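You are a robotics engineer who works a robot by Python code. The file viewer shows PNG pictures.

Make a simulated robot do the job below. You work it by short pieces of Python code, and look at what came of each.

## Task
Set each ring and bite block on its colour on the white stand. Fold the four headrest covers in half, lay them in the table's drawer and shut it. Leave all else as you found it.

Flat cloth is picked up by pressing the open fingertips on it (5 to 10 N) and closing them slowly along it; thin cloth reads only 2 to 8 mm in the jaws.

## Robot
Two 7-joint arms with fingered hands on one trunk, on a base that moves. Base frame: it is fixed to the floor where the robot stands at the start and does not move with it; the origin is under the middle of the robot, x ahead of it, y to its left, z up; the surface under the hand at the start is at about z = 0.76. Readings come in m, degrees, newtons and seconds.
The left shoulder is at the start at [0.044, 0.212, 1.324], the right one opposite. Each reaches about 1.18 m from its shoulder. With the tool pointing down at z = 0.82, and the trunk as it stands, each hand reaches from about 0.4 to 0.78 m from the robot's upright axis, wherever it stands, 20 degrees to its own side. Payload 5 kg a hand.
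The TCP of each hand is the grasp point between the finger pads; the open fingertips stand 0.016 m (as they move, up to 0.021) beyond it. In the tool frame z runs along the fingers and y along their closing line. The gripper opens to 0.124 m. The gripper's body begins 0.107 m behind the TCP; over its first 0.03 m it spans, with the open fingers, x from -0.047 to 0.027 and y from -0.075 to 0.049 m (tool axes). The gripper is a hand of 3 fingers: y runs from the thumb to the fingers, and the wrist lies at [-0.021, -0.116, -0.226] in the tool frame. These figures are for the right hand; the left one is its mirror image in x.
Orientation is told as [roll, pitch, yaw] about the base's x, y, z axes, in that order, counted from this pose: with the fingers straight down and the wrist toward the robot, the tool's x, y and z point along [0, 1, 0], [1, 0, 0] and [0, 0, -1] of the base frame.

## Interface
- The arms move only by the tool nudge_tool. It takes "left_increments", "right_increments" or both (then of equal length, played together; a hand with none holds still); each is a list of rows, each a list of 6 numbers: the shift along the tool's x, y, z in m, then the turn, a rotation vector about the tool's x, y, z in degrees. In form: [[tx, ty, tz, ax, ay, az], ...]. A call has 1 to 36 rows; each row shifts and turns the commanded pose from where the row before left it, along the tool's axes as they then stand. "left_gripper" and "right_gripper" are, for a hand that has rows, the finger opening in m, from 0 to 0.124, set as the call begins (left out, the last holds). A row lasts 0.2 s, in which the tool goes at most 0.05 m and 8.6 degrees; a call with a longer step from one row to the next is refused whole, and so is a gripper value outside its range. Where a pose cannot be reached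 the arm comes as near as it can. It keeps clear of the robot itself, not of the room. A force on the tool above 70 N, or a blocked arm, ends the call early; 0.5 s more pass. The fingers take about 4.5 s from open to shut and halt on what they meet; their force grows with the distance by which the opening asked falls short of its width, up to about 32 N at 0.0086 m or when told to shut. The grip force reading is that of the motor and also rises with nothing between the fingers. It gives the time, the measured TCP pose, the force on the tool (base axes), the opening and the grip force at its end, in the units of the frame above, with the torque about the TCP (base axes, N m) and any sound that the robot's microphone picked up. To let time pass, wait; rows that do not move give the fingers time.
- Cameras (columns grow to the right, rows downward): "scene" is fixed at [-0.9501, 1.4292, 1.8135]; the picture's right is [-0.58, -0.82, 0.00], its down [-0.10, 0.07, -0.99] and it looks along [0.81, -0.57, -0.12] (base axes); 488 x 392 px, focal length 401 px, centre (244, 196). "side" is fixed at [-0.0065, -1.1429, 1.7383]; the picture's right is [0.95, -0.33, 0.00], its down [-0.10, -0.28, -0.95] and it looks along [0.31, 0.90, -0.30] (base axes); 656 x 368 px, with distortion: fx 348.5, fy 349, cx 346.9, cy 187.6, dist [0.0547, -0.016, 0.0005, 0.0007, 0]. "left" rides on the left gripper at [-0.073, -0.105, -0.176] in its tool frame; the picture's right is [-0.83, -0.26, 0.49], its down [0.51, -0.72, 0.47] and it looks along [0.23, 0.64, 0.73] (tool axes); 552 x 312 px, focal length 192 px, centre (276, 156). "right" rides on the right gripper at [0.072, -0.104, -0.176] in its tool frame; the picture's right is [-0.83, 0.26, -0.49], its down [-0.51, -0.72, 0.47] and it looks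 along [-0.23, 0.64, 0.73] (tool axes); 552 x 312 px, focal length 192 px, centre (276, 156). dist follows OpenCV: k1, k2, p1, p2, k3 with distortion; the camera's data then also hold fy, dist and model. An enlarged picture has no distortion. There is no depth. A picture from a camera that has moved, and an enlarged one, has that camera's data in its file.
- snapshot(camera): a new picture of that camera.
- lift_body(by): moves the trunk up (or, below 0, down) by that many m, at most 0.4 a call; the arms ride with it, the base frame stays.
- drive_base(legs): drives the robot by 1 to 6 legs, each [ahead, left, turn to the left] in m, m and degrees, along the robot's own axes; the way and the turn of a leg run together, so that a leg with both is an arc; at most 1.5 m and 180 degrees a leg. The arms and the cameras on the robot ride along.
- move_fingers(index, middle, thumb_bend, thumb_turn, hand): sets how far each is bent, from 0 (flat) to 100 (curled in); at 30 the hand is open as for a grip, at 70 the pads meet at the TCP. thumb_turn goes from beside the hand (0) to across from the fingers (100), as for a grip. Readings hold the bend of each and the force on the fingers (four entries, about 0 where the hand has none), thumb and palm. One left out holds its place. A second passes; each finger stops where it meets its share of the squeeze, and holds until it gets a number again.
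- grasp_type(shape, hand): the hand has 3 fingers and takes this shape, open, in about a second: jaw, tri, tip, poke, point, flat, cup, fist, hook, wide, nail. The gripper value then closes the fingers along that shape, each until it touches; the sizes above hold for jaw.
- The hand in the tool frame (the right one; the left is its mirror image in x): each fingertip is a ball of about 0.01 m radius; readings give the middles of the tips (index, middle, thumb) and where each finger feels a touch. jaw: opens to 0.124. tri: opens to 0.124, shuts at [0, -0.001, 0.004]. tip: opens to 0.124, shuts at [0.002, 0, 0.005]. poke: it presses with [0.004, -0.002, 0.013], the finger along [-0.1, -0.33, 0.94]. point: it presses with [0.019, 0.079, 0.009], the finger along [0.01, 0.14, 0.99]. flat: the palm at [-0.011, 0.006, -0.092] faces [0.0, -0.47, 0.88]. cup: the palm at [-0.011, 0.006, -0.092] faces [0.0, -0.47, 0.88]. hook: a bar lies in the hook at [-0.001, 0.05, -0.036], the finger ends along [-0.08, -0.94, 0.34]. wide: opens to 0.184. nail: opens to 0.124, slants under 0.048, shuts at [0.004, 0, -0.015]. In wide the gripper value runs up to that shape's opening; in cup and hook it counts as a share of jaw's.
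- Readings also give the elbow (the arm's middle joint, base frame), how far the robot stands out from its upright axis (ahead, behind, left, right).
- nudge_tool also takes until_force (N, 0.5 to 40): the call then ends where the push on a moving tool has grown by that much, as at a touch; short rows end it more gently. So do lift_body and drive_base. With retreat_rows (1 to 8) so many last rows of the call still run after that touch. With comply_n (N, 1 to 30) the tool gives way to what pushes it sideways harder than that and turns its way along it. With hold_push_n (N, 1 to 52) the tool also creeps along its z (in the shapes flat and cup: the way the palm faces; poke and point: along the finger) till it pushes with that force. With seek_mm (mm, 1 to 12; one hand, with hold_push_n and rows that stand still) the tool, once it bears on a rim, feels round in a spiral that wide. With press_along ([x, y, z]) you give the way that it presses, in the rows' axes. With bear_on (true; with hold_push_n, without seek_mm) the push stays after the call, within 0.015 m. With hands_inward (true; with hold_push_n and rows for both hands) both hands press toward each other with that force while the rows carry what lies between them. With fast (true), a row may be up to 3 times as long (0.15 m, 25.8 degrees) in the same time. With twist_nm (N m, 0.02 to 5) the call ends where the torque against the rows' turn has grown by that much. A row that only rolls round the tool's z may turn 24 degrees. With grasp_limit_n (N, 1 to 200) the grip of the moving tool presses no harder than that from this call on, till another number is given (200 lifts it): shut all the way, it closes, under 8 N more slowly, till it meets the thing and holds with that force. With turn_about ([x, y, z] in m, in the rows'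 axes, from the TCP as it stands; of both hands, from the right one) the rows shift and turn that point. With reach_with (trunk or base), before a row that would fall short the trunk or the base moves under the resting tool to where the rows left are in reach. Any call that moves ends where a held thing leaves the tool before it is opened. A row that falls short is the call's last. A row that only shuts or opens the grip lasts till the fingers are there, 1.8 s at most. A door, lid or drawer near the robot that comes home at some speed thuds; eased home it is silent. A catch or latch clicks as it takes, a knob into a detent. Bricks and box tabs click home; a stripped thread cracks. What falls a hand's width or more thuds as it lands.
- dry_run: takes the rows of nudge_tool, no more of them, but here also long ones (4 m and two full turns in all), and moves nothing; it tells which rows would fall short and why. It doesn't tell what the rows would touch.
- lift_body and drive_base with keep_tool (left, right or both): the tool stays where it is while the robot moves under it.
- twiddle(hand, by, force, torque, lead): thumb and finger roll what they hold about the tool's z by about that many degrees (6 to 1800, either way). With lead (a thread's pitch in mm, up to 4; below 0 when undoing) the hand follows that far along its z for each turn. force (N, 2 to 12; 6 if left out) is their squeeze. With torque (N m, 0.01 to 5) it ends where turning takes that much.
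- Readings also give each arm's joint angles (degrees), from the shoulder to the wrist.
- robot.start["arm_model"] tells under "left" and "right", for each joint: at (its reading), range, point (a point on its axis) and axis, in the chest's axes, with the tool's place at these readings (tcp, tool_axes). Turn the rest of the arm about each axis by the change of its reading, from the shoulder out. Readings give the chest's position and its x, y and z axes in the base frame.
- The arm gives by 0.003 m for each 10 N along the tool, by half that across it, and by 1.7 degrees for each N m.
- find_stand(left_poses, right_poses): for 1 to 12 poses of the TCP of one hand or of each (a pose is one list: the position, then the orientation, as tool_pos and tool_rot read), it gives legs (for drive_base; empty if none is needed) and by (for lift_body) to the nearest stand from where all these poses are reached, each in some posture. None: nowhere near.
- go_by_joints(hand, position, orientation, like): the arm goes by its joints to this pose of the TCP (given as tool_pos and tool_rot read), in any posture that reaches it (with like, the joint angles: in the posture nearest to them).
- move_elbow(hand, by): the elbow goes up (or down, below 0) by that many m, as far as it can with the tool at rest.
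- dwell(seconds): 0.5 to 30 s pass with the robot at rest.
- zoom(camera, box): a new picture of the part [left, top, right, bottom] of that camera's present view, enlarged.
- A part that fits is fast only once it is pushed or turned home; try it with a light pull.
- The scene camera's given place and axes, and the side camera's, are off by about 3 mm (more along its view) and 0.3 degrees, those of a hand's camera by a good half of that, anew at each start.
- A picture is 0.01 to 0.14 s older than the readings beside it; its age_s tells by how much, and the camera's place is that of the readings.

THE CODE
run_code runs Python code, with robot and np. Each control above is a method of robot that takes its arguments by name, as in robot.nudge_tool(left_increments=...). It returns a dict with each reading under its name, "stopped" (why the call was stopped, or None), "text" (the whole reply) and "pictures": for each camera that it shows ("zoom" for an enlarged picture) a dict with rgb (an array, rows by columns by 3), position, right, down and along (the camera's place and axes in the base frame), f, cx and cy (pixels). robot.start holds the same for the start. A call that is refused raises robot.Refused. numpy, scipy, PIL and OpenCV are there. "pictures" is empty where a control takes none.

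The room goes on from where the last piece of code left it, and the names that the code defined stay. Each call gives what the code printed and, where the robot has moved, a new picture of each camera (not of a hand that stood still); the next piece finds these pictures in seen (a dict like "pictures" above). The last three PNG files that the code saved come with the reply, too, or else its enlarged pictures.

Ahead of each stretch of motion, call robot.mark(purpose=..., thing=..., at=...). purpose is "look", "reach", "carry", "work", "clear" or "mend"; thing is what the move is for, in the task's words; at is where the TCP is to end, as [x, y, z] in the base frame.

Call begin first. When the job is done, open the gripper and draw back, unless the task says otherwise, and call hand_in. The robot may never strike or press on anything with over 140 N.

Request:
begin()

```text
The code runs in /workdir/runs/start0.
clock: 0.0
left_tool_pos: [0.6877, 0.0924, 0.8805]
left_tool_rot: [0.0, -0.1, 0.0]
left_ft_force: [0.0, 0.0, 0.0]
left_wrist_torque: [0.0, 0.0, 0.0]
left_width: 0.1235
left_grip_force: 0.0
left_shape: jaw
left_bend: [30.0, 30.0, 30.0, 97.0]
left_finger forces: [0.0, 0.0, 0.1, 0.0, 0.0, 0.1]
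left_fingertips: [[-0.0092, 0.0712, 0.0033], [0.0161, 0.0711, 0.0052], [-0.0003, -0.0721, 0.0018]]
left_joint angles: [92.6, 42.5, -98.9, 111.3, 34.0, -68.3, 83.7]
left_elbow: [0.406, 0.5091, 1.2198]
right_tool_pos: [0.6872, -0.4666, 0.8801]
right_tool_rot: [0.1, 0.2, 0.1]
right_ft_force: [0.0, 0.0, 0.0]
right_wrist_torque: [0.0, 0.0, 0.0]
right_width: 0.1239
right_grip_force: 0.1
right_shape: jaw
right_bend: [30.0, 30.0, 30.0, 97.0]
right_finger forces: [0.1, 0.1, 0.1, 0.0, 0.0, 0.0]
right_fingertips: [[0.0092, 0.0709, 0.0047], [-0.0158, 0.0713, 0.0048], [-0.0002, -0.0717, 0.0016]]
right_joint angles: [43.4, 66.9, -36.3, 102.1, 49.6, -53.2, 31.5]
right_elbow: [0.1589, -0.643, 1.1489]
trunk travel left (down, up): [-0.51, 0.054]
robot x, y, heading: [-0.0046, 0.0019, -0.3]
stands out: [0.78, 0.26, 0.59, 0.73]
chest position: [0.025, 0.0, 1.3307]
chest axes: [[0.9513, 0.0, -0.3084], [0.0, 1.0, 0.0], [0.3084, 0.0, 0.9513]]
at 0 s; pictures: scene, right, left, side
```

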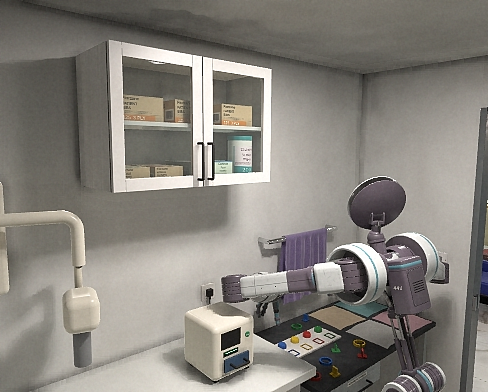

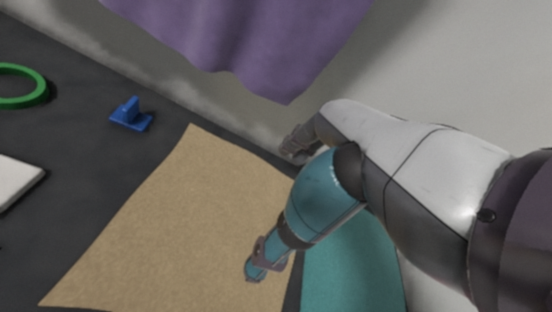

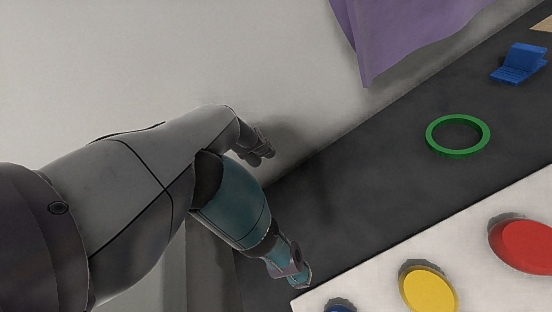

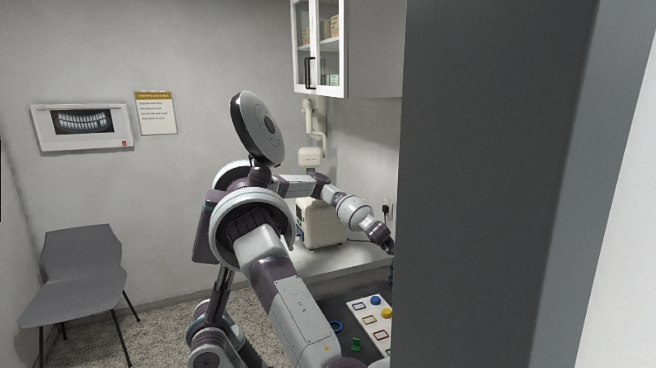

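```python
print(robot.start.keys())
print(robot.start['text'])
print(robot.start['arm_model'])
r=robot.zoom(camera='scene',box=[250,280,450,392])
r2=robot.zoom(camera='side',box=[290,260,420,368])
print({k:v for k,v in r['pictures']['zoom'].items() if k!='rgb'}, r['pictures']['zoom']['rgb'].shape)
```

```text
dict_keys(['stopped', 'text', 'clock', 'left_tool_pos', 'left_tool_rot', 'left_ft_force', 'left_wrist_torque', 'left_width', 'left_grip_force', 'left_shape', 'left_bend', 'left_finger forces', 'left_fingertips', 'left_joint angles', 'left_elbow', 'right_tool_pos', 'right_tool_rot', 'right_ft_force', 'right_wrist_torque', 'right_width', 'right_grip_force', 'right_shape', 'right_bend', 'right_finger forces', 'right_fingertips', 'right_joint angles', 'right_elbow', 'trunk travel left (down, up)', 'robot x, y, heading', 'stands out', 'chest position', 'chest axes', 'pictures', 'arm_model'])
clock: 0.0
left_tool_pos: [0.6877, 0.0924, 0.8805]
left_tool_rot: [0.0, -0.1, 0.0]
left_ft_force: [0.0, 0.0, 0.0]
left_wrist_torque: [0.0, 0.0, 0.0]
left_width: 0.1235
left_grip_force: 0.0
left_shape: jaw
left_bend: [30.0, 30.0, 30.0, 97.0]
left_finger forces: [0.0, 0.0, 0.1, 0.0, 0.0, 0.1]
left_fingertips: [[-0.0092, 0.0712, 0.0033], [0.0161, 0.0711, 0.0052], [-0.0003, -0.0721, 0.0018]]
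left_joint angles: [92.6, 42.5, -98.9, 111.3, 34.0, -68.3, 83.7]
left_elbow: [0.406, 0.5091, 1.2198]
right_tool_pos: [0.6872, -0.4666, 0.8801]
right_tool_rot: [0.1, 0.2, 0.1]
right_ft_force: [0.0, 0.0, 0.0]
right_wrist_torque: [0.0, 0.0, 0.0]
right_width: 0.1239
right_grip_force: 0.1
right_shape: jaw
right_bend: [30.0, 30.0, 30.0, 97.0]
right_finger forces: [0.1, 0.1, 0.1, 0.0, 0.0, 0.0]
right_fingertips: [[0.0092, 0.0709, 0.0047], [-0.0158, 0.0713, 0.0048], [-0.0002, -0.0717, 0.0016]]
right_joint angles: [43.4, 66.9, -36.3, 102.1, 49.6, -53.2, 31.5]
right_elbow: [0.1589, -0.643, 1.1489]
trunk travel left (down, up): [-0.51, 0.054]
robot x, y, heading: [-0.0046, 0.0019, -0.3]
stands out: [0.78, 0.26, 0.59, 0.73]
chest position: [0.025, 0.0, 1.3307]
chest axes: [[0.9513, 0.0, -0.3084], [0.0, 1.0, 0.0], [0.3084, 0.0, 0.9513]]
{'left': {'at': [92.64, 42.52, -98.93, 111.31, 33.96, -68.28, 83.73], 'range': [[-66.0, 170.0], [-23.0, 147.0], [-147.0, 147.0], [2.0, 144.0], [-164.0, 164.0], [-115.0, 115.0], [-172.0, 172.0]], 'point': [[0.02, 0.1279, 0.0], [0.02, 0.2117, 0.0], [0.1257, 0.3087, 0.0049], [0.3964, 0.5089, 0.0118], [0.4808, 0.3915, -0.0068], [0.5891, 0.114, -0.0453], [0.6342, 0.114, -0.0768]], 'axis': [[0.0, -1.0, 0.0], [-0.046, 0.0, 0.9989], [-0.7362, -0.6759, -0.0339], [-0.0593, 0.1144, -0.9917], [-0.3605, 0.9239, 0.1281], [-0.5692, -0.1091, -0.8149], [-0.8199, 0.0011, 0.5725]], 'slides': [False, False, False, False, False, False, False], 'tcp': [0.7691, 0.0924, -0.2237], 'tool_axes': [[0.001, 1.0, -0.0005], [0.9506, -0.0008, 0.3103], [0.3103, -0.0008, -0.9506]]}, 'right': {'at': [43.36, 66.87, -36.26, 102.07, 49.6, -53.24, 31.46], 'range': [[-66.0, 170.0], [-23.0, 147.0], [-147.0, 147.0], [2.0, 144.0], [-164.0, 164.0], [-115.0, 115.0], [-172.0, 172.0]], 'point': [[0.02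, -0.128, 0.0], [0.02, -0.2117, 0.0], [0.0587, -0.3437, -0.041], [0.1835, -0.6433, -0.131], [0.3248, -0.6146, -0.1095], [0.5897, -0.4886, -0.0452], [0.6346, -0.4885, -0.0769]], 'axis': [[0.0, -1.0, 0.0], [-0.7271, 0.0, -0.6865], [0.2697, -0.9196, -0.2856], [-0.079, -0.3167, 0.9452], [0.8821, 0.4196, 0.2143], [0.3025, -0.8531, 0.4251], [0.8172, 0.0026, -0.5763]], 'slides': [False, False, False, False, False, False, False], 'tcp': [0.7688, -0.4666, -0.2244], 'tool_axes': [[-0.0019, 1.0, 0.0017], [0.9521, 0.0013, 0.3058], [0.3058, 0.0022, -0.9521]]}}
{'position': array([-0.9501,  1.4292,  1.8135]), 'right': array([-0.577 , -0.8168,  0.    ]), 'down': array([-0.0976,  0.0689, -0.9928]), 'along': array([ 0.8109, -0.5729, -0.1195]), 'f': 978.9, 'cx': -14.6, 'cy': -86.2, 'age_s': 0.022} (392, 488, 3)
at 0 s; pictures: 002_zoom.png, 003_zoom.png
```

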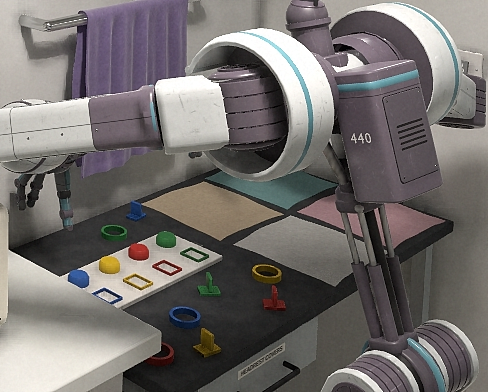

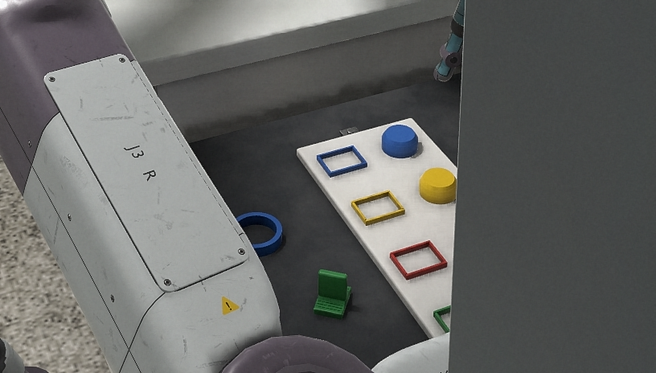

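```python
import numpy as np, cv2
from PIL import Image
Z={}
def zm(name,cam,box,scale=2):
    r=robot.zoom(camera=cam,box=box)
    p=r['pictures']['zoom']; Z[name]=p
    im=cv2.resize(p['rgb'],None,fx=scale,fy=scale,interpolation=cv2.INTER_CUBIC)
    Image.fromarray(im).save(name+'.png')
    print(name,p['f'],p['cx'],p['cy'],p['rgb'].shape)
    return p
zm('a','scene',[270,305,352,371])
zm('b','scene',[295,326,377,392])
zm('c','scene',[305,290,440,365])
```

```text
a 2382.9 -153.9 -647.4 (392, 488, 3)
b 2382.9 -302.4 -772.1 (392, 488, 3)
c 1450.3 -220.5 -279.3 (392, 488, 3)
at 0 s; pictures: a.png, b.png, c.png
```

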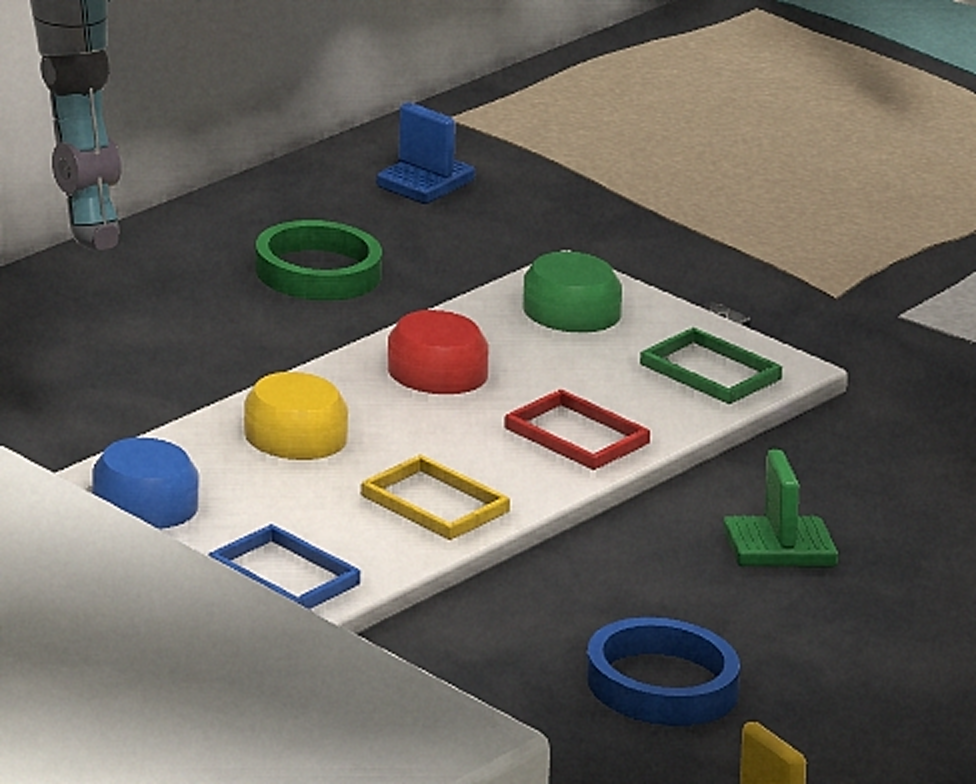

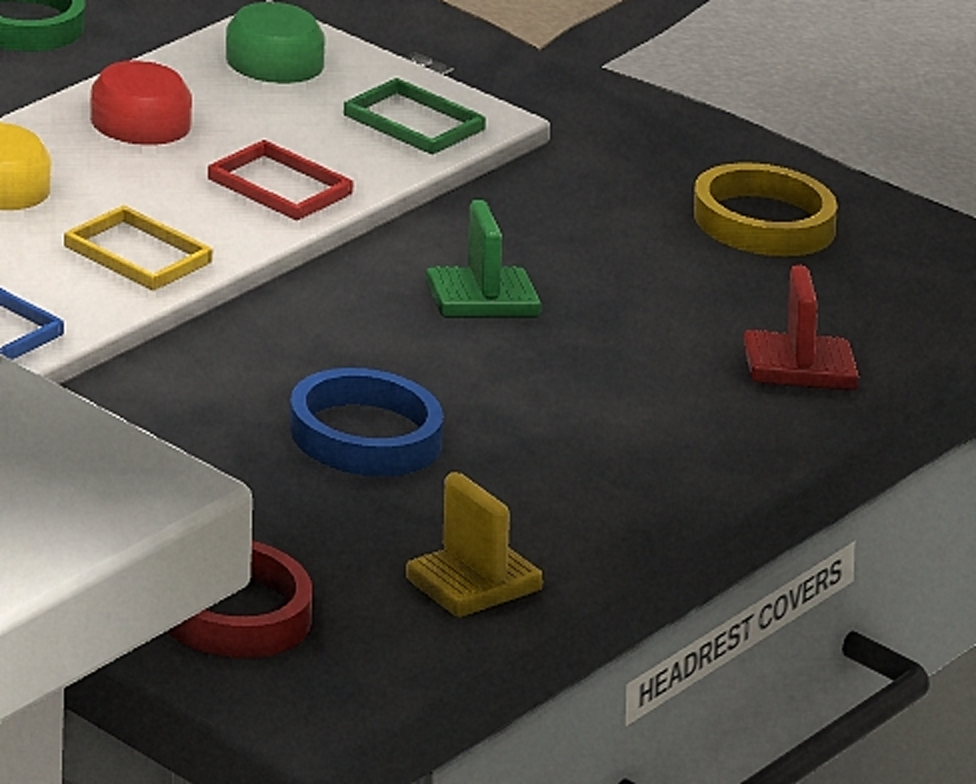

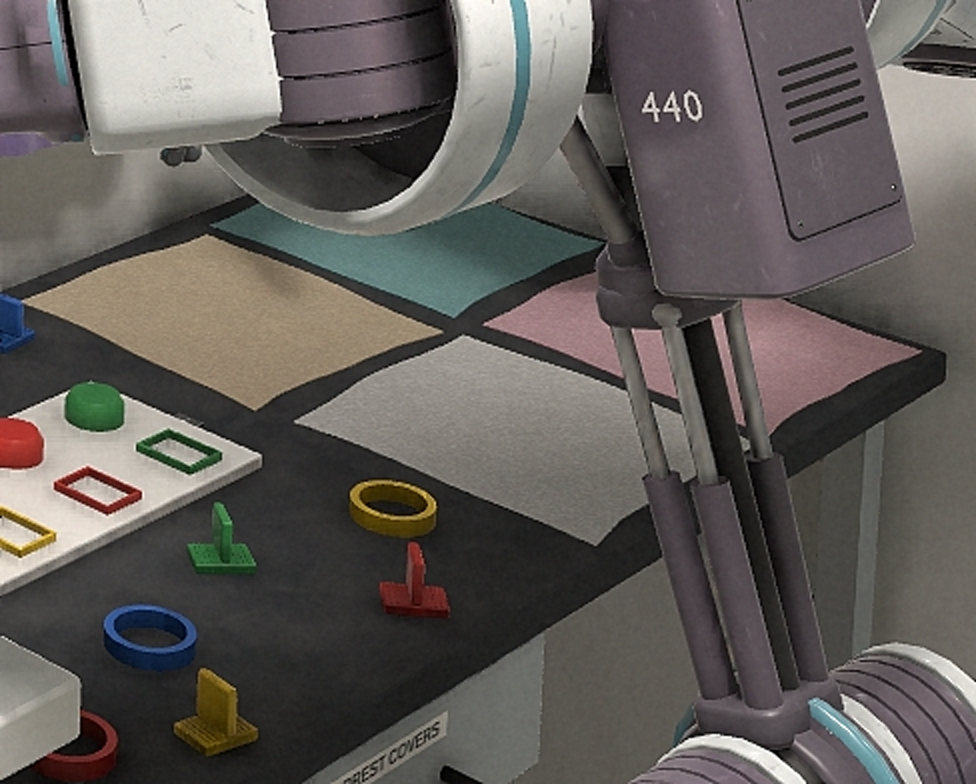

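```python
def ray(p,u,v):
    d=np.array(p['along'])+ (u-p['cx'])/p['f']*np.array(p['right'])+(v-p['cy'])/p.get('fy',p['f'])*np.array(p['down'])
    return np.array(p['position'],float),d/np.linalg.norm(d)
def hit(p,u,v,z,s=1):
    if s!=1: u=(u+0.5)/s-0.5; v=(v+0.5)/s-0.5
    o,d=ray(p,u,v); t=(z-o[2])/d[2]; return o+t*d
def proj(p,X,s=1):
    X=np.array(X,float)-np.array(p['position'])
    zc=X@np.array(p['along'])
    u=p['cx']+p['f']*(X@np.array(p['right']))/zc; v=p['cy']+p.get('fy',p['f'])*(X@np.array(p['down']))/zc
    return np.stack([(u+0.5)*s-0.5,(v+0.5)*s-0.5],-1)
def tri(obs):
    A=np.zeros((3,3));b=np.zeros(3);R=[]
    for p,u,v,s in obs:
        o,d=ray(p,(u+0.5)/s-0.5,(v+0.5)/s-0.5);M=np.eye(3)-np.outer(d,d);A+=M;b+=M@o;R.append((o,M))
    X=np.linalg.solve(A,b)
    return X,[round(float(np.linalg.norm(M@(X-o))),4) for o,M in R]
np.set_printoptions(precision=4,suppress=True,linewidth=160)
for n,(u,v) in dict(tanA=(22,299),tanB=(208,236),tanC=(444,332),tanD=(256,409),greyA=(295,422),greyB=(463,335),greyD=(597,545),greyC=(750,445),pinkA=(484,325),pinkC=(922,351),pinkD=(770,432),tealA=(211,226),tealD=(455,317),tealC=(603,242),tablecorner=(944,352),front=(660,540)).items():
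    print(n,hit(Z['c'],u,v,0.76,2))
for n,(u,v,z) in dict(redring=(245,615,.76),blueR=(367,438,.76),yelR=(765,222,.76),yelB=(475,585,.76),redB=(802,368,.76),grB=(484,297,.76),tablecorner=(65,690,.76),edge=(976,400,.76)).items():
    print(n,hit(Z['b'],u,v,z,2))
for n,(u,v,z) in dict(grR=(319,270,.76),blueB=(426,182,.76),pegG=(572,308,.77),pegR=(438,368,.77),pegY=(296,433,.77),pegB=(146,500,.77),stand=(847,375,.77),wall1=(0,266,.76),wall2=(660,0,.76)).items():
    print(n,hit(Z['a'],u,v,z,2))
zm('d','side',[335,290,410,360],2)
zm('e','left',[276,0,552,312],2)
zm('f','right',[0,0,320,312],2)
```

```text
tanA [ 0.8107 -0.313   0.76  ]
tanB [ 0.8138 -0.5541  0.76  ]
tanC [ 0.5526 -0.5599  0.76  ]
tanD [ 0.5461 -0.3154  0.76  ]
greyA [ 0.5124 -0.3231  0.76  ]
greyB [ 0.5393 -0.5681  0.76  ]
greyD [ 0.2525 -0.3487  0.76  ]
greyC [ 0.2798 -0.5837  0.76  ]
pinkA [ 0.5418 -0.5997  0.76  ]
pinkC [ 0.2957 -0.858   0.76  ]
pinkD [ 0.2836 -0.6169  0.76  ]
tealA [ 0.8287 -0.5745  0.76  ]
tealD [ 0.5667 -0.5929  0.76  ]
tealC [ 0.5936 -0.8413  0.76  ]
tablecorner [ 0.2839 -0.8713  0.76  ]
front [ 0.2303 -0.3928  0.76  ]
redring [0.2786 0.1572 0.76  ]
blueR [0.3417 0.0226 0.76  ]
yelR [ 0.3663 -0.2614  0.76  ]
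yelB [0.2413 0.0685 0.76  ]
redB [ 0.2738 -0.1707  0.76  ]
grB [ 0.3935 -0.1058  0.76  ]
tablecorner [0.2823 0.2487 0.76  ]
edge [ 0.2146 -0.2094  0.76  ]
grR [ 0.7129 -0.1264  0.76  ]
blueB [ 0.7568 -0.2415  0.76  ]
pegG [ 0.596  -0.1833  0.77  ]
pegR [ 0.5881 -0.0866  0.77  ]
pegY [0.5792 0.0113 0.77  ]
pegB [0.5715 0.1078 0.77  ]
stand [ 0.4724 -0.2382  0.77  ]
wall1 [0.8077 0.0001 0.76  ]
wall2 [ 0.8565 -0.52    0.76  ]
d 1900.0 189.3 -553.6 (373, 656, 3)
e 191.6 276.0 156.0 (312, 552, 3)
f 191.6 276.0 156.0 (312, 552, 3)
at 0 s; pictures: d.png, e.png, f.png
```

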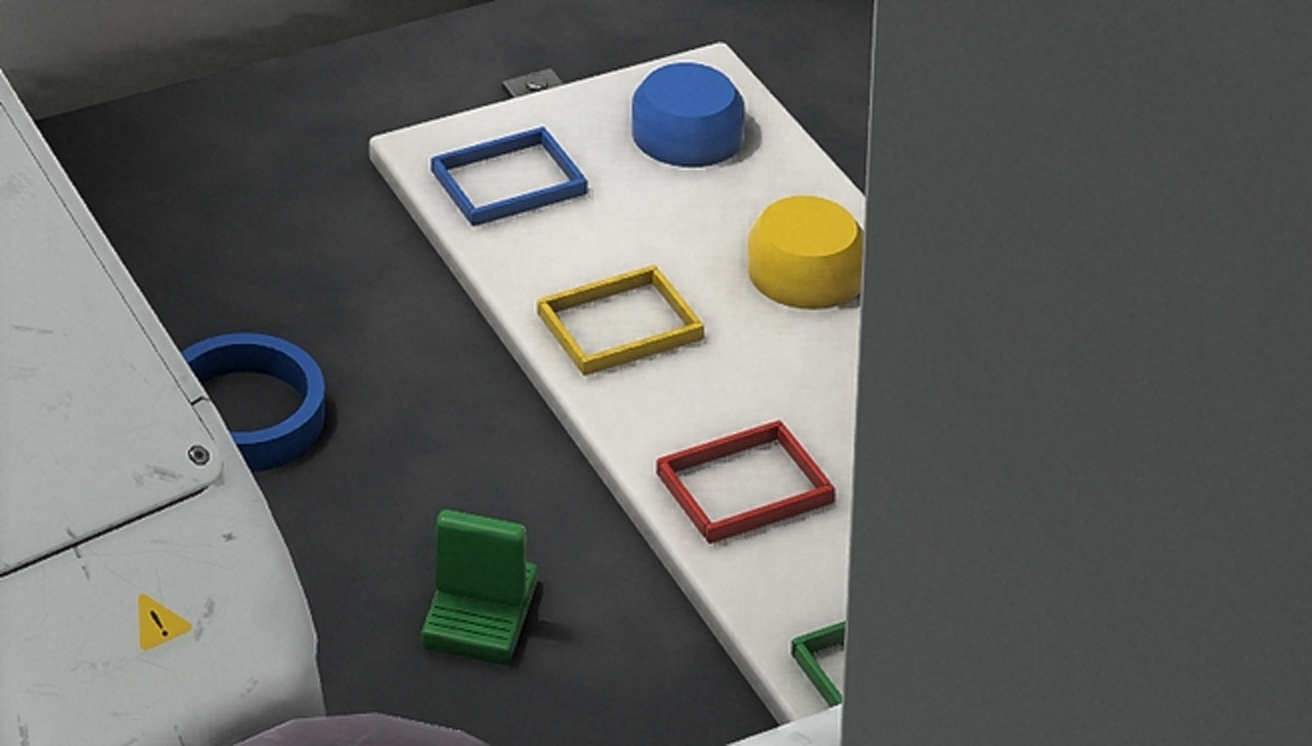

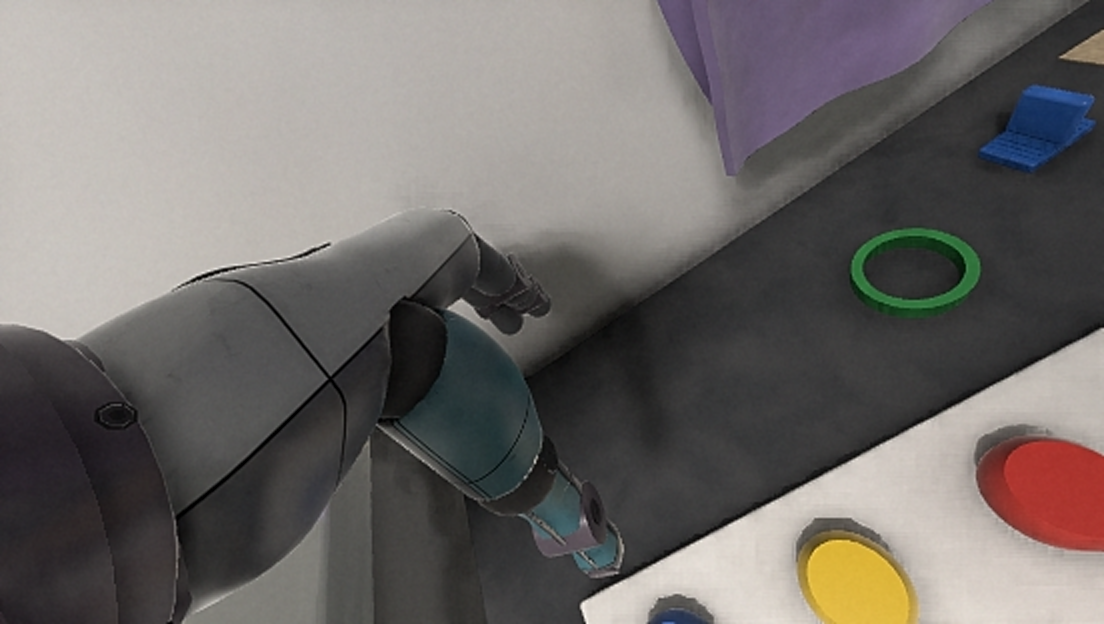

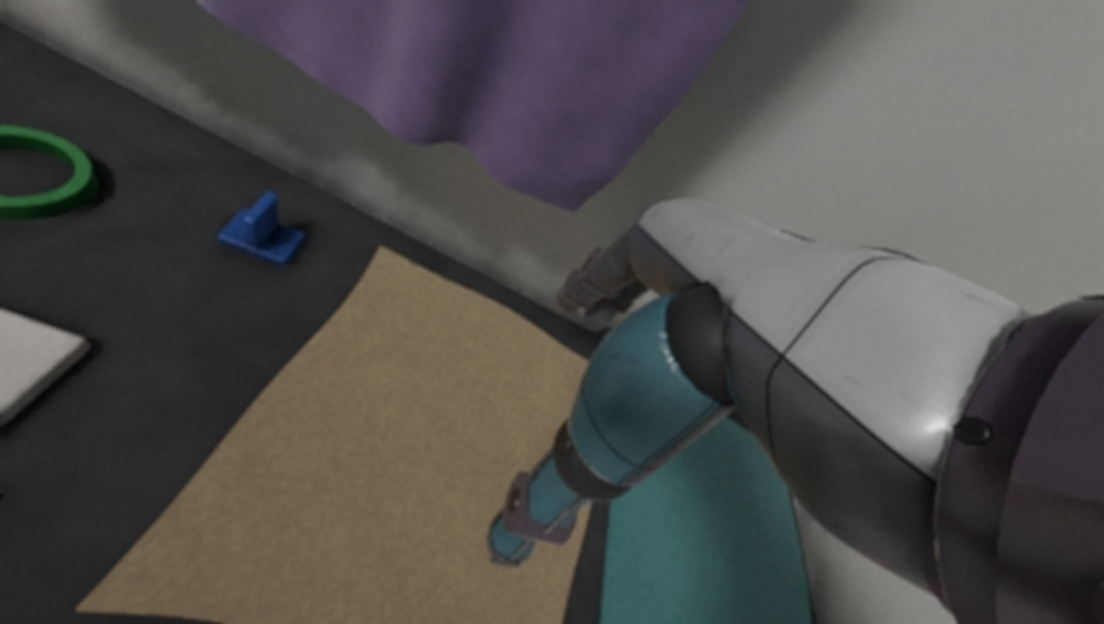

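```python
a,b,c,d,e,f=[Z[k] for k in 'abcdef']
# yellow frame top outer corners
print('Yframe')
for pa,pd in [((361,487),(654,267)),((421,457),(703,329)),((509,499),(585,364)),((450,528),(538,303))]:
    print(tri([(a,*pa,2),(d,*pd,2)]))
print('Rframe')
for pa,pd in [((505,418),(779,422)),((562,391),(834,489)),((649,430),(710,531)),((595,458),(657,463))]:
    print(tri([(a,*pa,2),(d,*pd,2)]))
print('peg top Y',tri([(a,296,392,2),(d,808,225,2),(e,859,584,2)]))
print('peg top B',tri([(a,146,458,2),(d,688,89,2)]))
print('green ring top',tri([(a,319,246,2),(e,916,269,2)]))
print('blue ring top',tri([(a,663,657,2),(d,249,388,2)]))
print('tanA',tri([(a,453,119,2),(e,1059,58,2),(f,381,246,2)]))
print('tanD',tri([(a,835,297,2),(f,78,609,2)]))
print('stand corner',tri([(d,724,43,2),(e,581,599,2)]))
print('green block top',tri([(a,783,467,2),(d,482,520,2)]))
r=robot.zoom(camera='scene',box=[300,350,420,392])
r=robot.zoom(camera='scene',box=[330,300,488,392])
r=robot.zoom(camera='side',box=[150,230,420,368])
```

```text
Yframe
(array([0.5141, 0.0287, 0.7733]), [0.0038, 0.0038])
(array([ 0.5178, -0.0118,  0.7735]), [0.0042, 0.0042])
(array([ 0.4669, -0.0162,  0.7739]), [0.0043, 0.0043])
(array([0.4631, 0.0232, 0.7738]), [0.0044, 0.0044])
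Rframe
(array([ 0.5233, -0.0695,  0.7733]), [0.004, 0.004])
(array([ 0.5267, -0.1094,  0.7737]), [0.0037, 0.0037])
(array([ 0.476 , -0.114 ,  0.7737]), [0.0044, 0.0044])
(array([ 0.4719, -0.0751,  0.7735]), [0.0044, 0.0044])
peg top Y (array([0.5713, 0.0105, 0.7905]), [0.0064, 0.0026, 0.0047])
peg top B (array([0.5641, 0.1112, 0.79  ]), [0.004, 0.004])
green ring top (array([ 0.7016, -0.1238,  0.7782]), [0.0061, 0.0061])
blue ring top (array([0.3431, 0.0183, 0.7683]), [0.0036, 0.0036])
tanA (array([ 0.8039, -0.3142,  0.758 ]), [0.0054, 0.0049, 0.0014])
tanD (array([ 0.5436, -0.3198,  0.7576]), [0.0057, 0.0057])
stand corner (array([0.6032, 0.1631, 0.7659]), [0.0012, 0.0012])
green block top (array([ 0.3908, -0.1063,  0.7949]), [0.0034, 0.0034])
at 0 s; pictures: 010_zoom.png, 011_zoom.png, 012_zoom.png
```

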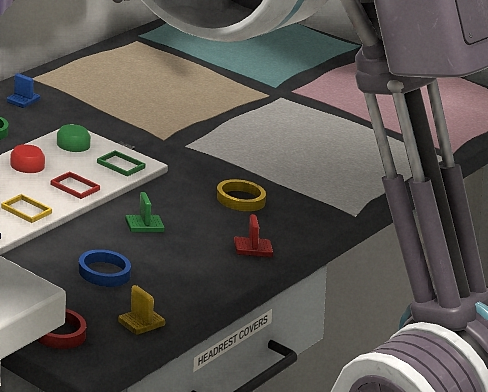

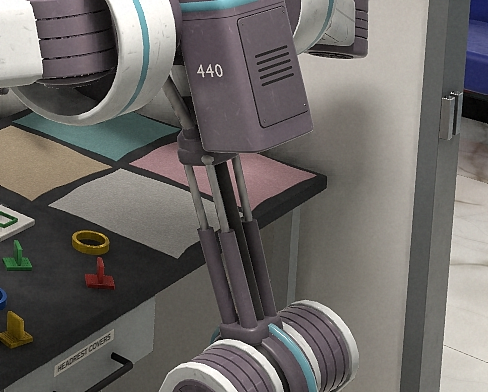

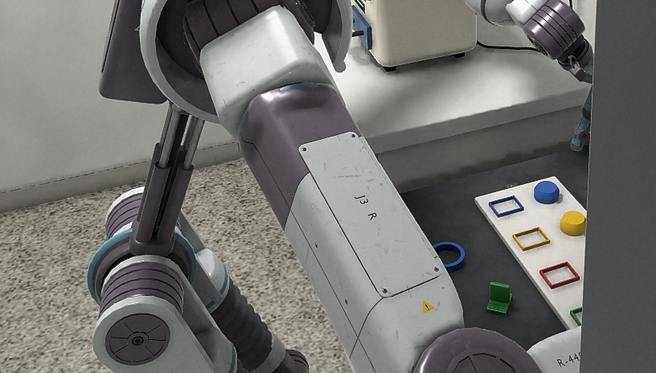

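```python
def crop(p,box,k,name,grid=False):
    l,t,r_,b_=box
    im=cv2.resize(p['rgb'][t:b_,l:r_],None,fx=k,fy=k,interpolation=cv2.INTER_CUBIC)
    if name: Image.fromarray(im).save(name+'.png')
    q=dict(p); q['rgb']=im; q['f']=p['f']*k; q['cx']=(p['cx']-l+0.5)*k-0.5; q['cy']=(p['cy']-t+0.5)*k-0.5
    if 'fy' in q: q['fy']=p['fy']*k
    return q
zm('lb','left',[470,30,552,92],2)
zm('lg','left',[412,108,504,162],2)
zm('rb','right',[86,86,178,140],2)
```

```text
lb 964.3 -836.9 634.1 (312, 552, 3)
lg 1107.1 -775.6 277.3 (312, 552, 3)
rb 1107.1 1108.0 404.4 (312, 552, 3)
at 0 s; pictures: lb.png, lg.png, rb.png
```

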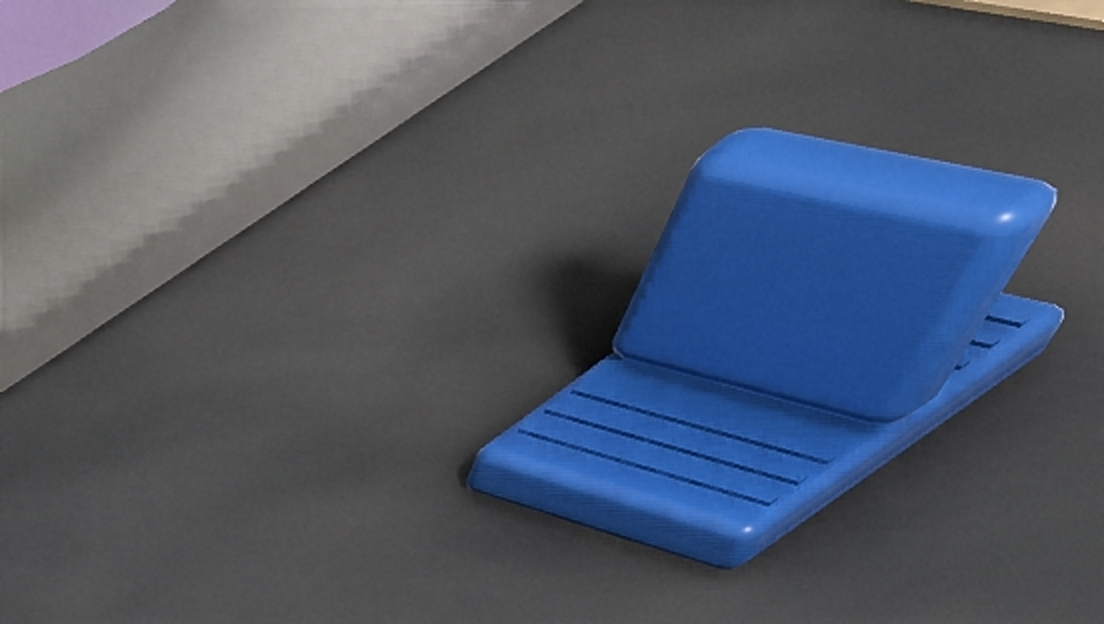

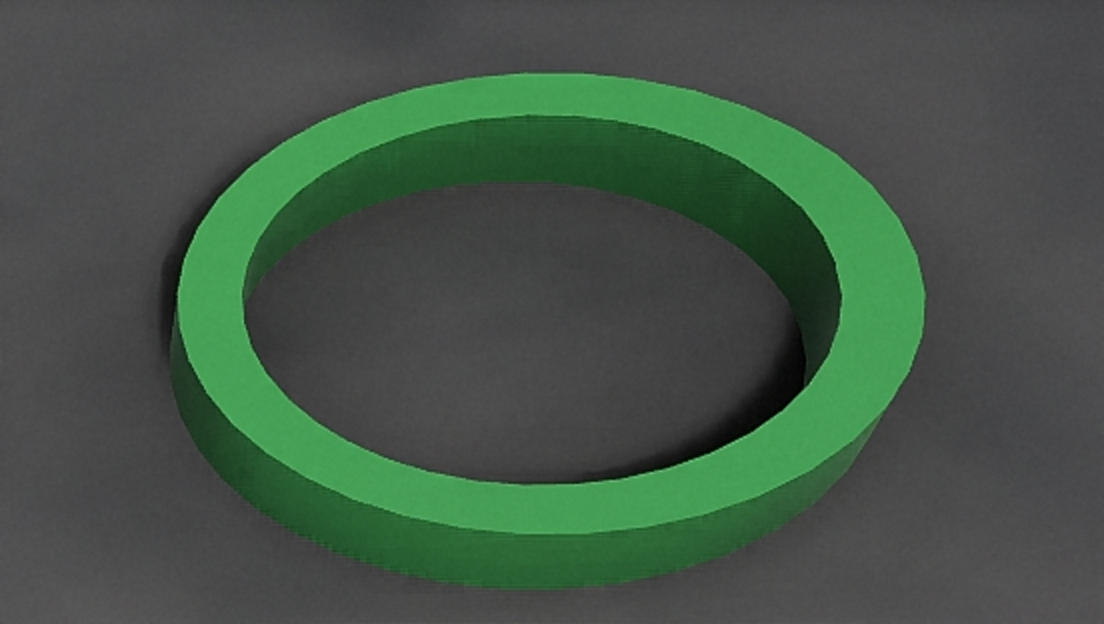

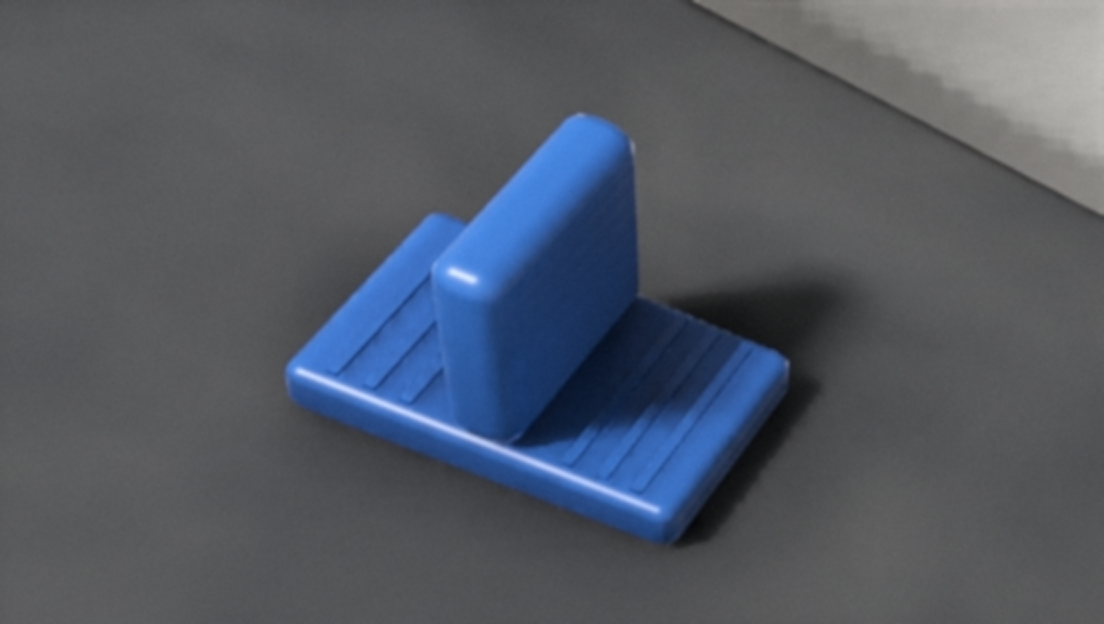

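```python
from scipy.optimize import least_squares
from scipy.spatial import ConvexHull
from scipy.spatial.transform import Rotation as Rot
def cmask(rgb,col):
    im=cv2.GaussianBlur(rgb,(0,0),0.8)
    h=cv2.cvtColor(im,cv2.COLOR_RGB2HSV).astype(int);H,S,V=h[...,0],h[...,1],h[...,2]
    R,G,B=[im[...,i].astype(int) for i in range(3)]
    if col=='blue': m=(H>100)&(H<120)&(S>95)&(B-R>18)
    if col=='green': m=(H>50)&(H<85)&(S>85)&(G-R>12)
    if col=='red': m=((H<8)|(H>170))&(S>105)&(R-G>22)
    if col=='yellow': m=(H>17)&(H<33)&(S>135)&(R-B>28)
    return m.astype(np.uint8)
def blob(p,col,X,holes=False):
    m=cmask(p['rgb'],col)
    m=cv2.morphologyEx(m,cv2.MORPH_CLOSE,np.ones((2,2),np.uint8),anchor=(0,0)) if False else m
    n,lab,st,cen=cv2.connectedComponentsWithStats(m)
    uv=proj(p,X)
    best=None
    for i in range(1,n):
        if st[i,4]<60: continue
        dd=np.linalg.norm(cen[i]-uv)
        if best is None or dd<best[0]: best=(dd,i)
    m=(lab==best[1]).astype(np.uint8)
    M=cv2.resize(m*255,None,fx=2,fy=2,interpolation=cv2.INTER_LINEAR)>127
    cs,hier=cv2.findContours(M.astype(np.uint8),cv2.RETR_CCOMP,cv2.CHAIN_APPROX_NONE)
    outs=[c for c,h in zip(cs,hier[0]) if h[3]<0]; ins=[c for c,h in zip(cs,hier[0]) if h[3]>=0 and cv2.contourArea(c)>300]
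    def cv(c):
        q=(c[:,0,:]+0.5)/2-0.5
        H,W=m.shape
        q=q[(q[:,0]>1)&(q[:,0]<W-2)&(q[:,1]>1)&(q[:,1]<H-2)]
        return q[::max(1,len(q)//200)]
    o=cv(max(outs,key=cv2.contourArea)); i_=cv(max(ins,key=cv2.contourArea)) if ins else None
    return o,i_
def sdist(poly,q):
    h=ConvexHull(poly); return (q@h.equations[:,:2].T+h.equations[:,2]).max(1)
th=np.linspace(0,2*np.pi,48,endpoint=False)
def circ(r,z): return np.c_[r*np.cos(th),r*np.sin(th),np.full(len(th),z)]
_s=np.array([[np.cos(a_)*np.cos(b_),np.sin(a_)*np.cos(b_),np.sin(b_)] for a_ in np.linspace(0,np.pi/2,4) for b_ in np.linspace(0,np.pi/2,4)])
def rbox(hx,hy,z0,z1,r):
    out=[]
    for sx in(-1,1):
        for sy in(-1,1):
            for sz in(-1,1):
                out.append(np.array([sx*(hx-r),sy*(hy-r),(z1-r) if sz>0 else z0+r])+r*_s*np.array([sx,sy,sz]))
    return np.vstack(out)
def rect(hx,hy,z): return np.array([[hx,hy,z],[-hx,hy,z],[-hx,-hy,z],[hx,-hy,z]])
def model(kind,D):
    if kind=='ring': return [np.vstack([circ(D[0],0),circ(D[0],D[2])])],[circ(D[1],0),circ(D[1],D[2])]
    if kind=='peg': return [np.vstack([circ(D[0],0),circ(D[0],D[2]),circ(D[1],D[3])])],None
    if kind=='block': return [rbox(D[0],D[1],0,D[2],0.0013),rbox(D[3],D[4],D[2]-0.001,D[5],0.0022)],None
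    if kind=='frame': return [np.vstack([rect(D[0],D[1],0),rect(D[0],D[1],D[3])])],[rect(D[0]-D[2],D[1]-D[2],0),rect(D[0]-D[2],D[1]-D[2],D[3])]
def Rz(deg): return Rot.from_euler('z',deg,degrees=True).as_matrix()
def resid(kind,D,X,R,p,o,i_):
    parts,hole=model(kind,D)
    r=np.min([sdist(proj(p,P@R.T+X),o) for P in parts],0)+0.25
    if hole is not None and i_ is not None:
        r=np.r_[r,np.max([sdist(proj(p,P@R.T+X),i_) for P in hole],0)-0.25]
    return r
def draw(p,kind,D,X,R,name=None,k=2,im=None):
    if im is None: im=cv2.resize(p['rgb'],None,fx=k,fy=k,interpolation=cv2.INTER_CUBIC)
    parts,hole=model(kind,D)
    for P in parts+(hole or []):
        q=proj(p,P@R.T+X,k); h=ConvexHull(q); cv2.polylines(im,[np.round(q[h.vertices]*16).astype(np.int32)],True,(255,0,255),1,cv2.LINE_AA,4)
    if name: Image.fromarray(im).save(name+'.png')
    return im
# blue block from two hand cameras
X0=np.array([0.75,-0.24,0.757])
obs=[(Z[k],)+blob(Z[k],'blue',X0+[0,0,0.015]) for k in('lb','rb')]
def F(v):
    return np.concatenate([resid('block',v[4:10]/1000,v[:3]/1000+(np.array([0,0,v[10]/1000]) if j else 0),Rz(v[3]),*ob) for j,ob in enumerate(obs)])
s=least_squares(F,np.r_[X0*1000,95,20,15,6,3.5,14,36,0],loss='soft_l1',f_scale=1)
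print(s.x,np.sqrt(np.mean(s.fun**2)))
v=s.x
draw(Z['lb'],'block',v[4:10]/1000,v[:3]/1000,Rz(v[3]),'o1'); draw(Z['rb'],'block',v[4:10]/1000,v[:3]/1000+[0,0,v[10]/1000],Rz(v[3]),'o2')
zm('rg','right',[0,44,92,120],1)
X0=np.array([0.70,-0.125,0.757])
obs=[(Z[k],)+blob(Z[k],'green',X0) for k in('lg',)]
def F(v):
    return np.concatenate([resid('ring',v[2:5]/1000,np.r_[v[:2]/1000,0.757],np.eye(3),*ob) for j,ob in enumerate(obs)])
s=least_squares(F,np.r_[X0[:2]*1000,27,22,12],loss='soft_l1',f_scale=1)
print(s.x,np.sqrt(np.mean(s.fun**2)))
```

```text
[ 749.8235 -252.428   753.8454   99.2359   21.8123   15.8845    8.0954    3.2043   16.1459   40.8852    7.9029] 0.9691100900918183
rg 786.7 1133.1 459.8 (312, 552, 3)
[ 704.2003 -132.6041   31.1803   25.0135   13.2251] 0.7401683309177925
at 0 s; pictures: o1.png, o2.png, rg.png
```

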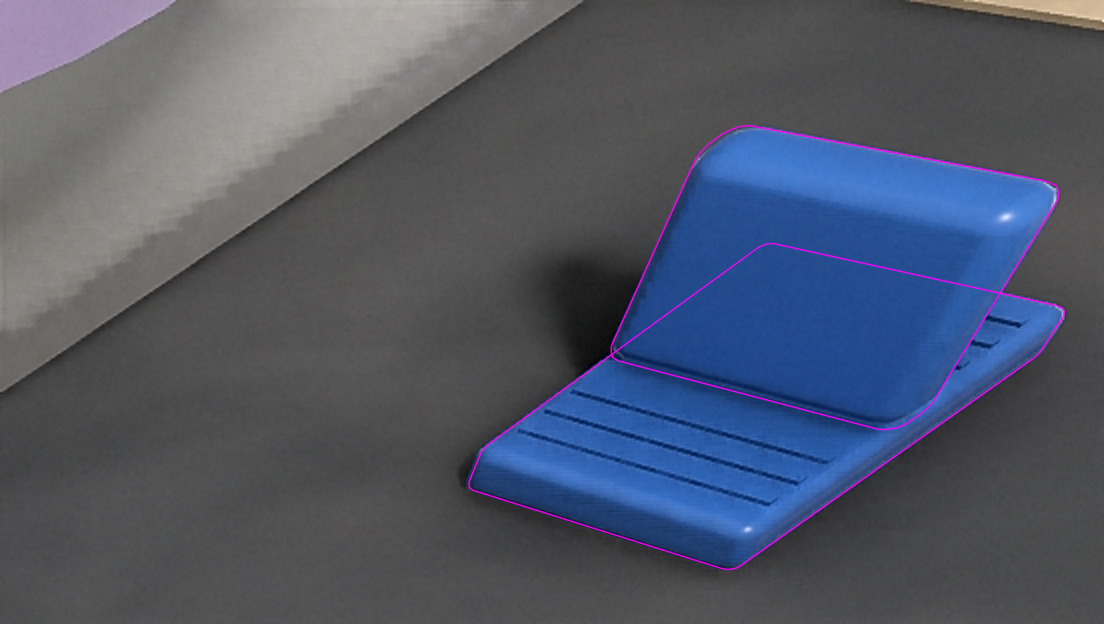

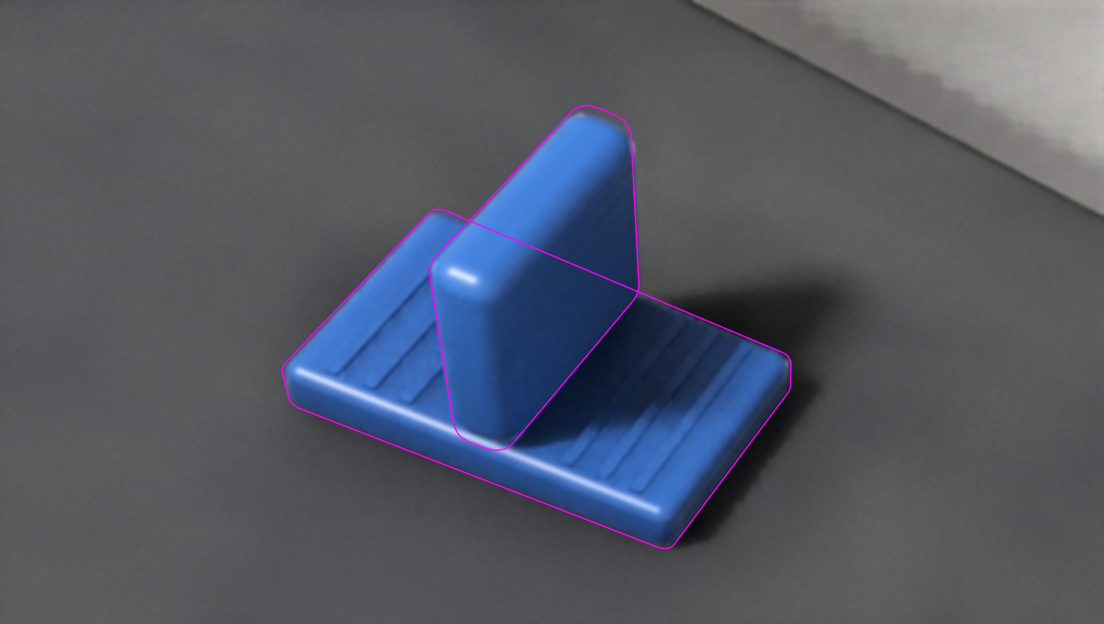

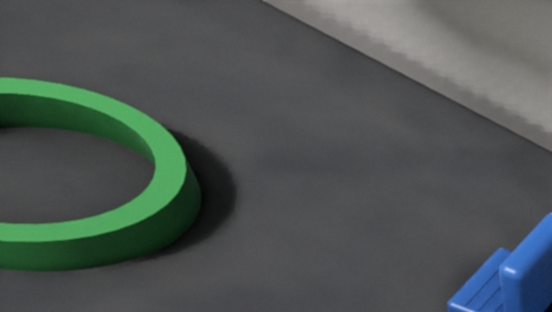

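```python
SZ={'scene':(488,392),'side':(656,368),'left':(552,312),'right':(552,312)}
base={k:robot.snapshot(camera=k)['pictures'][k] for k in SZ}
print({k:v for k,v in base['side'].items() if k!='rgb'})
def zat(cam,X,k=6,p=None):
    p=p or base[cam]; W,H=SZ[cam]; uv=proj(p,X); w,h=W/k,H/k
    l=float(np.clip(uv[0]-w/2,0,W-w)); t=float(np.clip(uv[1]-h/2,0,H-h))
    return robot.zoom(camera=cam,box=[int(round(l)),int(round(t)),int(round(l+w)),int(round(t+h))])['pictures']['zoom']
OB={ # kind,col,x,y,yaw,cams
 'gR':('ring','green',.705,-.13,0,['scene','left','right']),
 'bR':('ring','blue',.342,.022,0,['scene']),
 'yR':('ring','yellow',.366,-.261,0,['scene']),
 'bB':('block','blue',.752,-.248,99,['scene','left','right']),
 'gB':('block','green',.393,-.106,55,['scene','side']),
 'rB':('block','red',.274,-.171,55,['scene']),
 'yB':('block','yellow',.241,.068,100,['scene']),
 'gP':('peg','green',.592,-.186,0,['scene']),
 'rP':('peg','red',.583,-.088,0,['scene','left']),
 'yP':('peg','yellow',.573,.01,0,['scene','left']),
 'bP':('peg','blue',.565,.11,0,['side']),
 'gF':('frame','green',.509,-.19,5.4,['scene']),
 'rF':('frame','red',.50,-.092,5.4,['scene','side']),
 'yF':('frame','yellow',.49,.006,5.4,['scene','side']),
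 'bF':('frame','blue',.481,.104,5.4,['side']),
}
OBS=[]
for n,(kind,col,x,y,yaw,cams) in OB.items():
    for cam in cams:
        X=np.array([x,y,0.775])
        p=zat(cam,X,6 if cam in('scene','side') else 4)
        o,i_=blob(p,col,X)
        if n=='gR' and cam=='right': i_=None; 
        OBS.append((n,cam,p,o,i_))
tiles=[]
for n,cam,p,o,i_ in OBS:
    im=p['rgb'].copy()
    for q in o: im[int(round(q[1])),int(round(q[0]))]=(255,0,255)
    if i_ is not None:
        for q in i_: im[int(round(q[1])),int(round(q[0]))]=(0,255,255)
    c0=o.mean(0).astype(int); R_=max(60,int(np.abs(o-o.mean(0)).max())+8)
    pad=cv2.copyMakeBorder(im,300,300,300,300,cv2.BORDER_CONSTANT)
    t=cv2.resize(pad[c0[1]+300-R_:c0[1]+300+R_,c0[0]+300-R_:c0[0]+300+R_],(200,200)); cv2.putText(t,n+cam,(2,14),0,0.5,(255,255,255)); tiles.append(t)
while len(tiles)%6: tiles.append(tiles[0]*0)
Image.fromarray(np.vstack([np.hstack(tiles[i:i+6]) for i in range(0,len(tiles),6)])).save('t.png')
```

```text
{'position': array([-0.0065, -1.1429,  1.7383]), 'right': array([ 0.9456, -0.3253,  0.    ]), 'down': array([-0.0968, -0.2814, -0.9547]), 'along': array([ 0.3106,  0.9028, -0.2975]), 'f': 348.5, 'cx': 346.9, 'cy': 187.6, 'fy': 349.0, 'dist': array([ 0.0547, -0.016 ,  0.0005,  0.0007,  0.    ]), 'model': 'radial', 'age_s': 0.022}
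at 0 s; pictures: t.png
```

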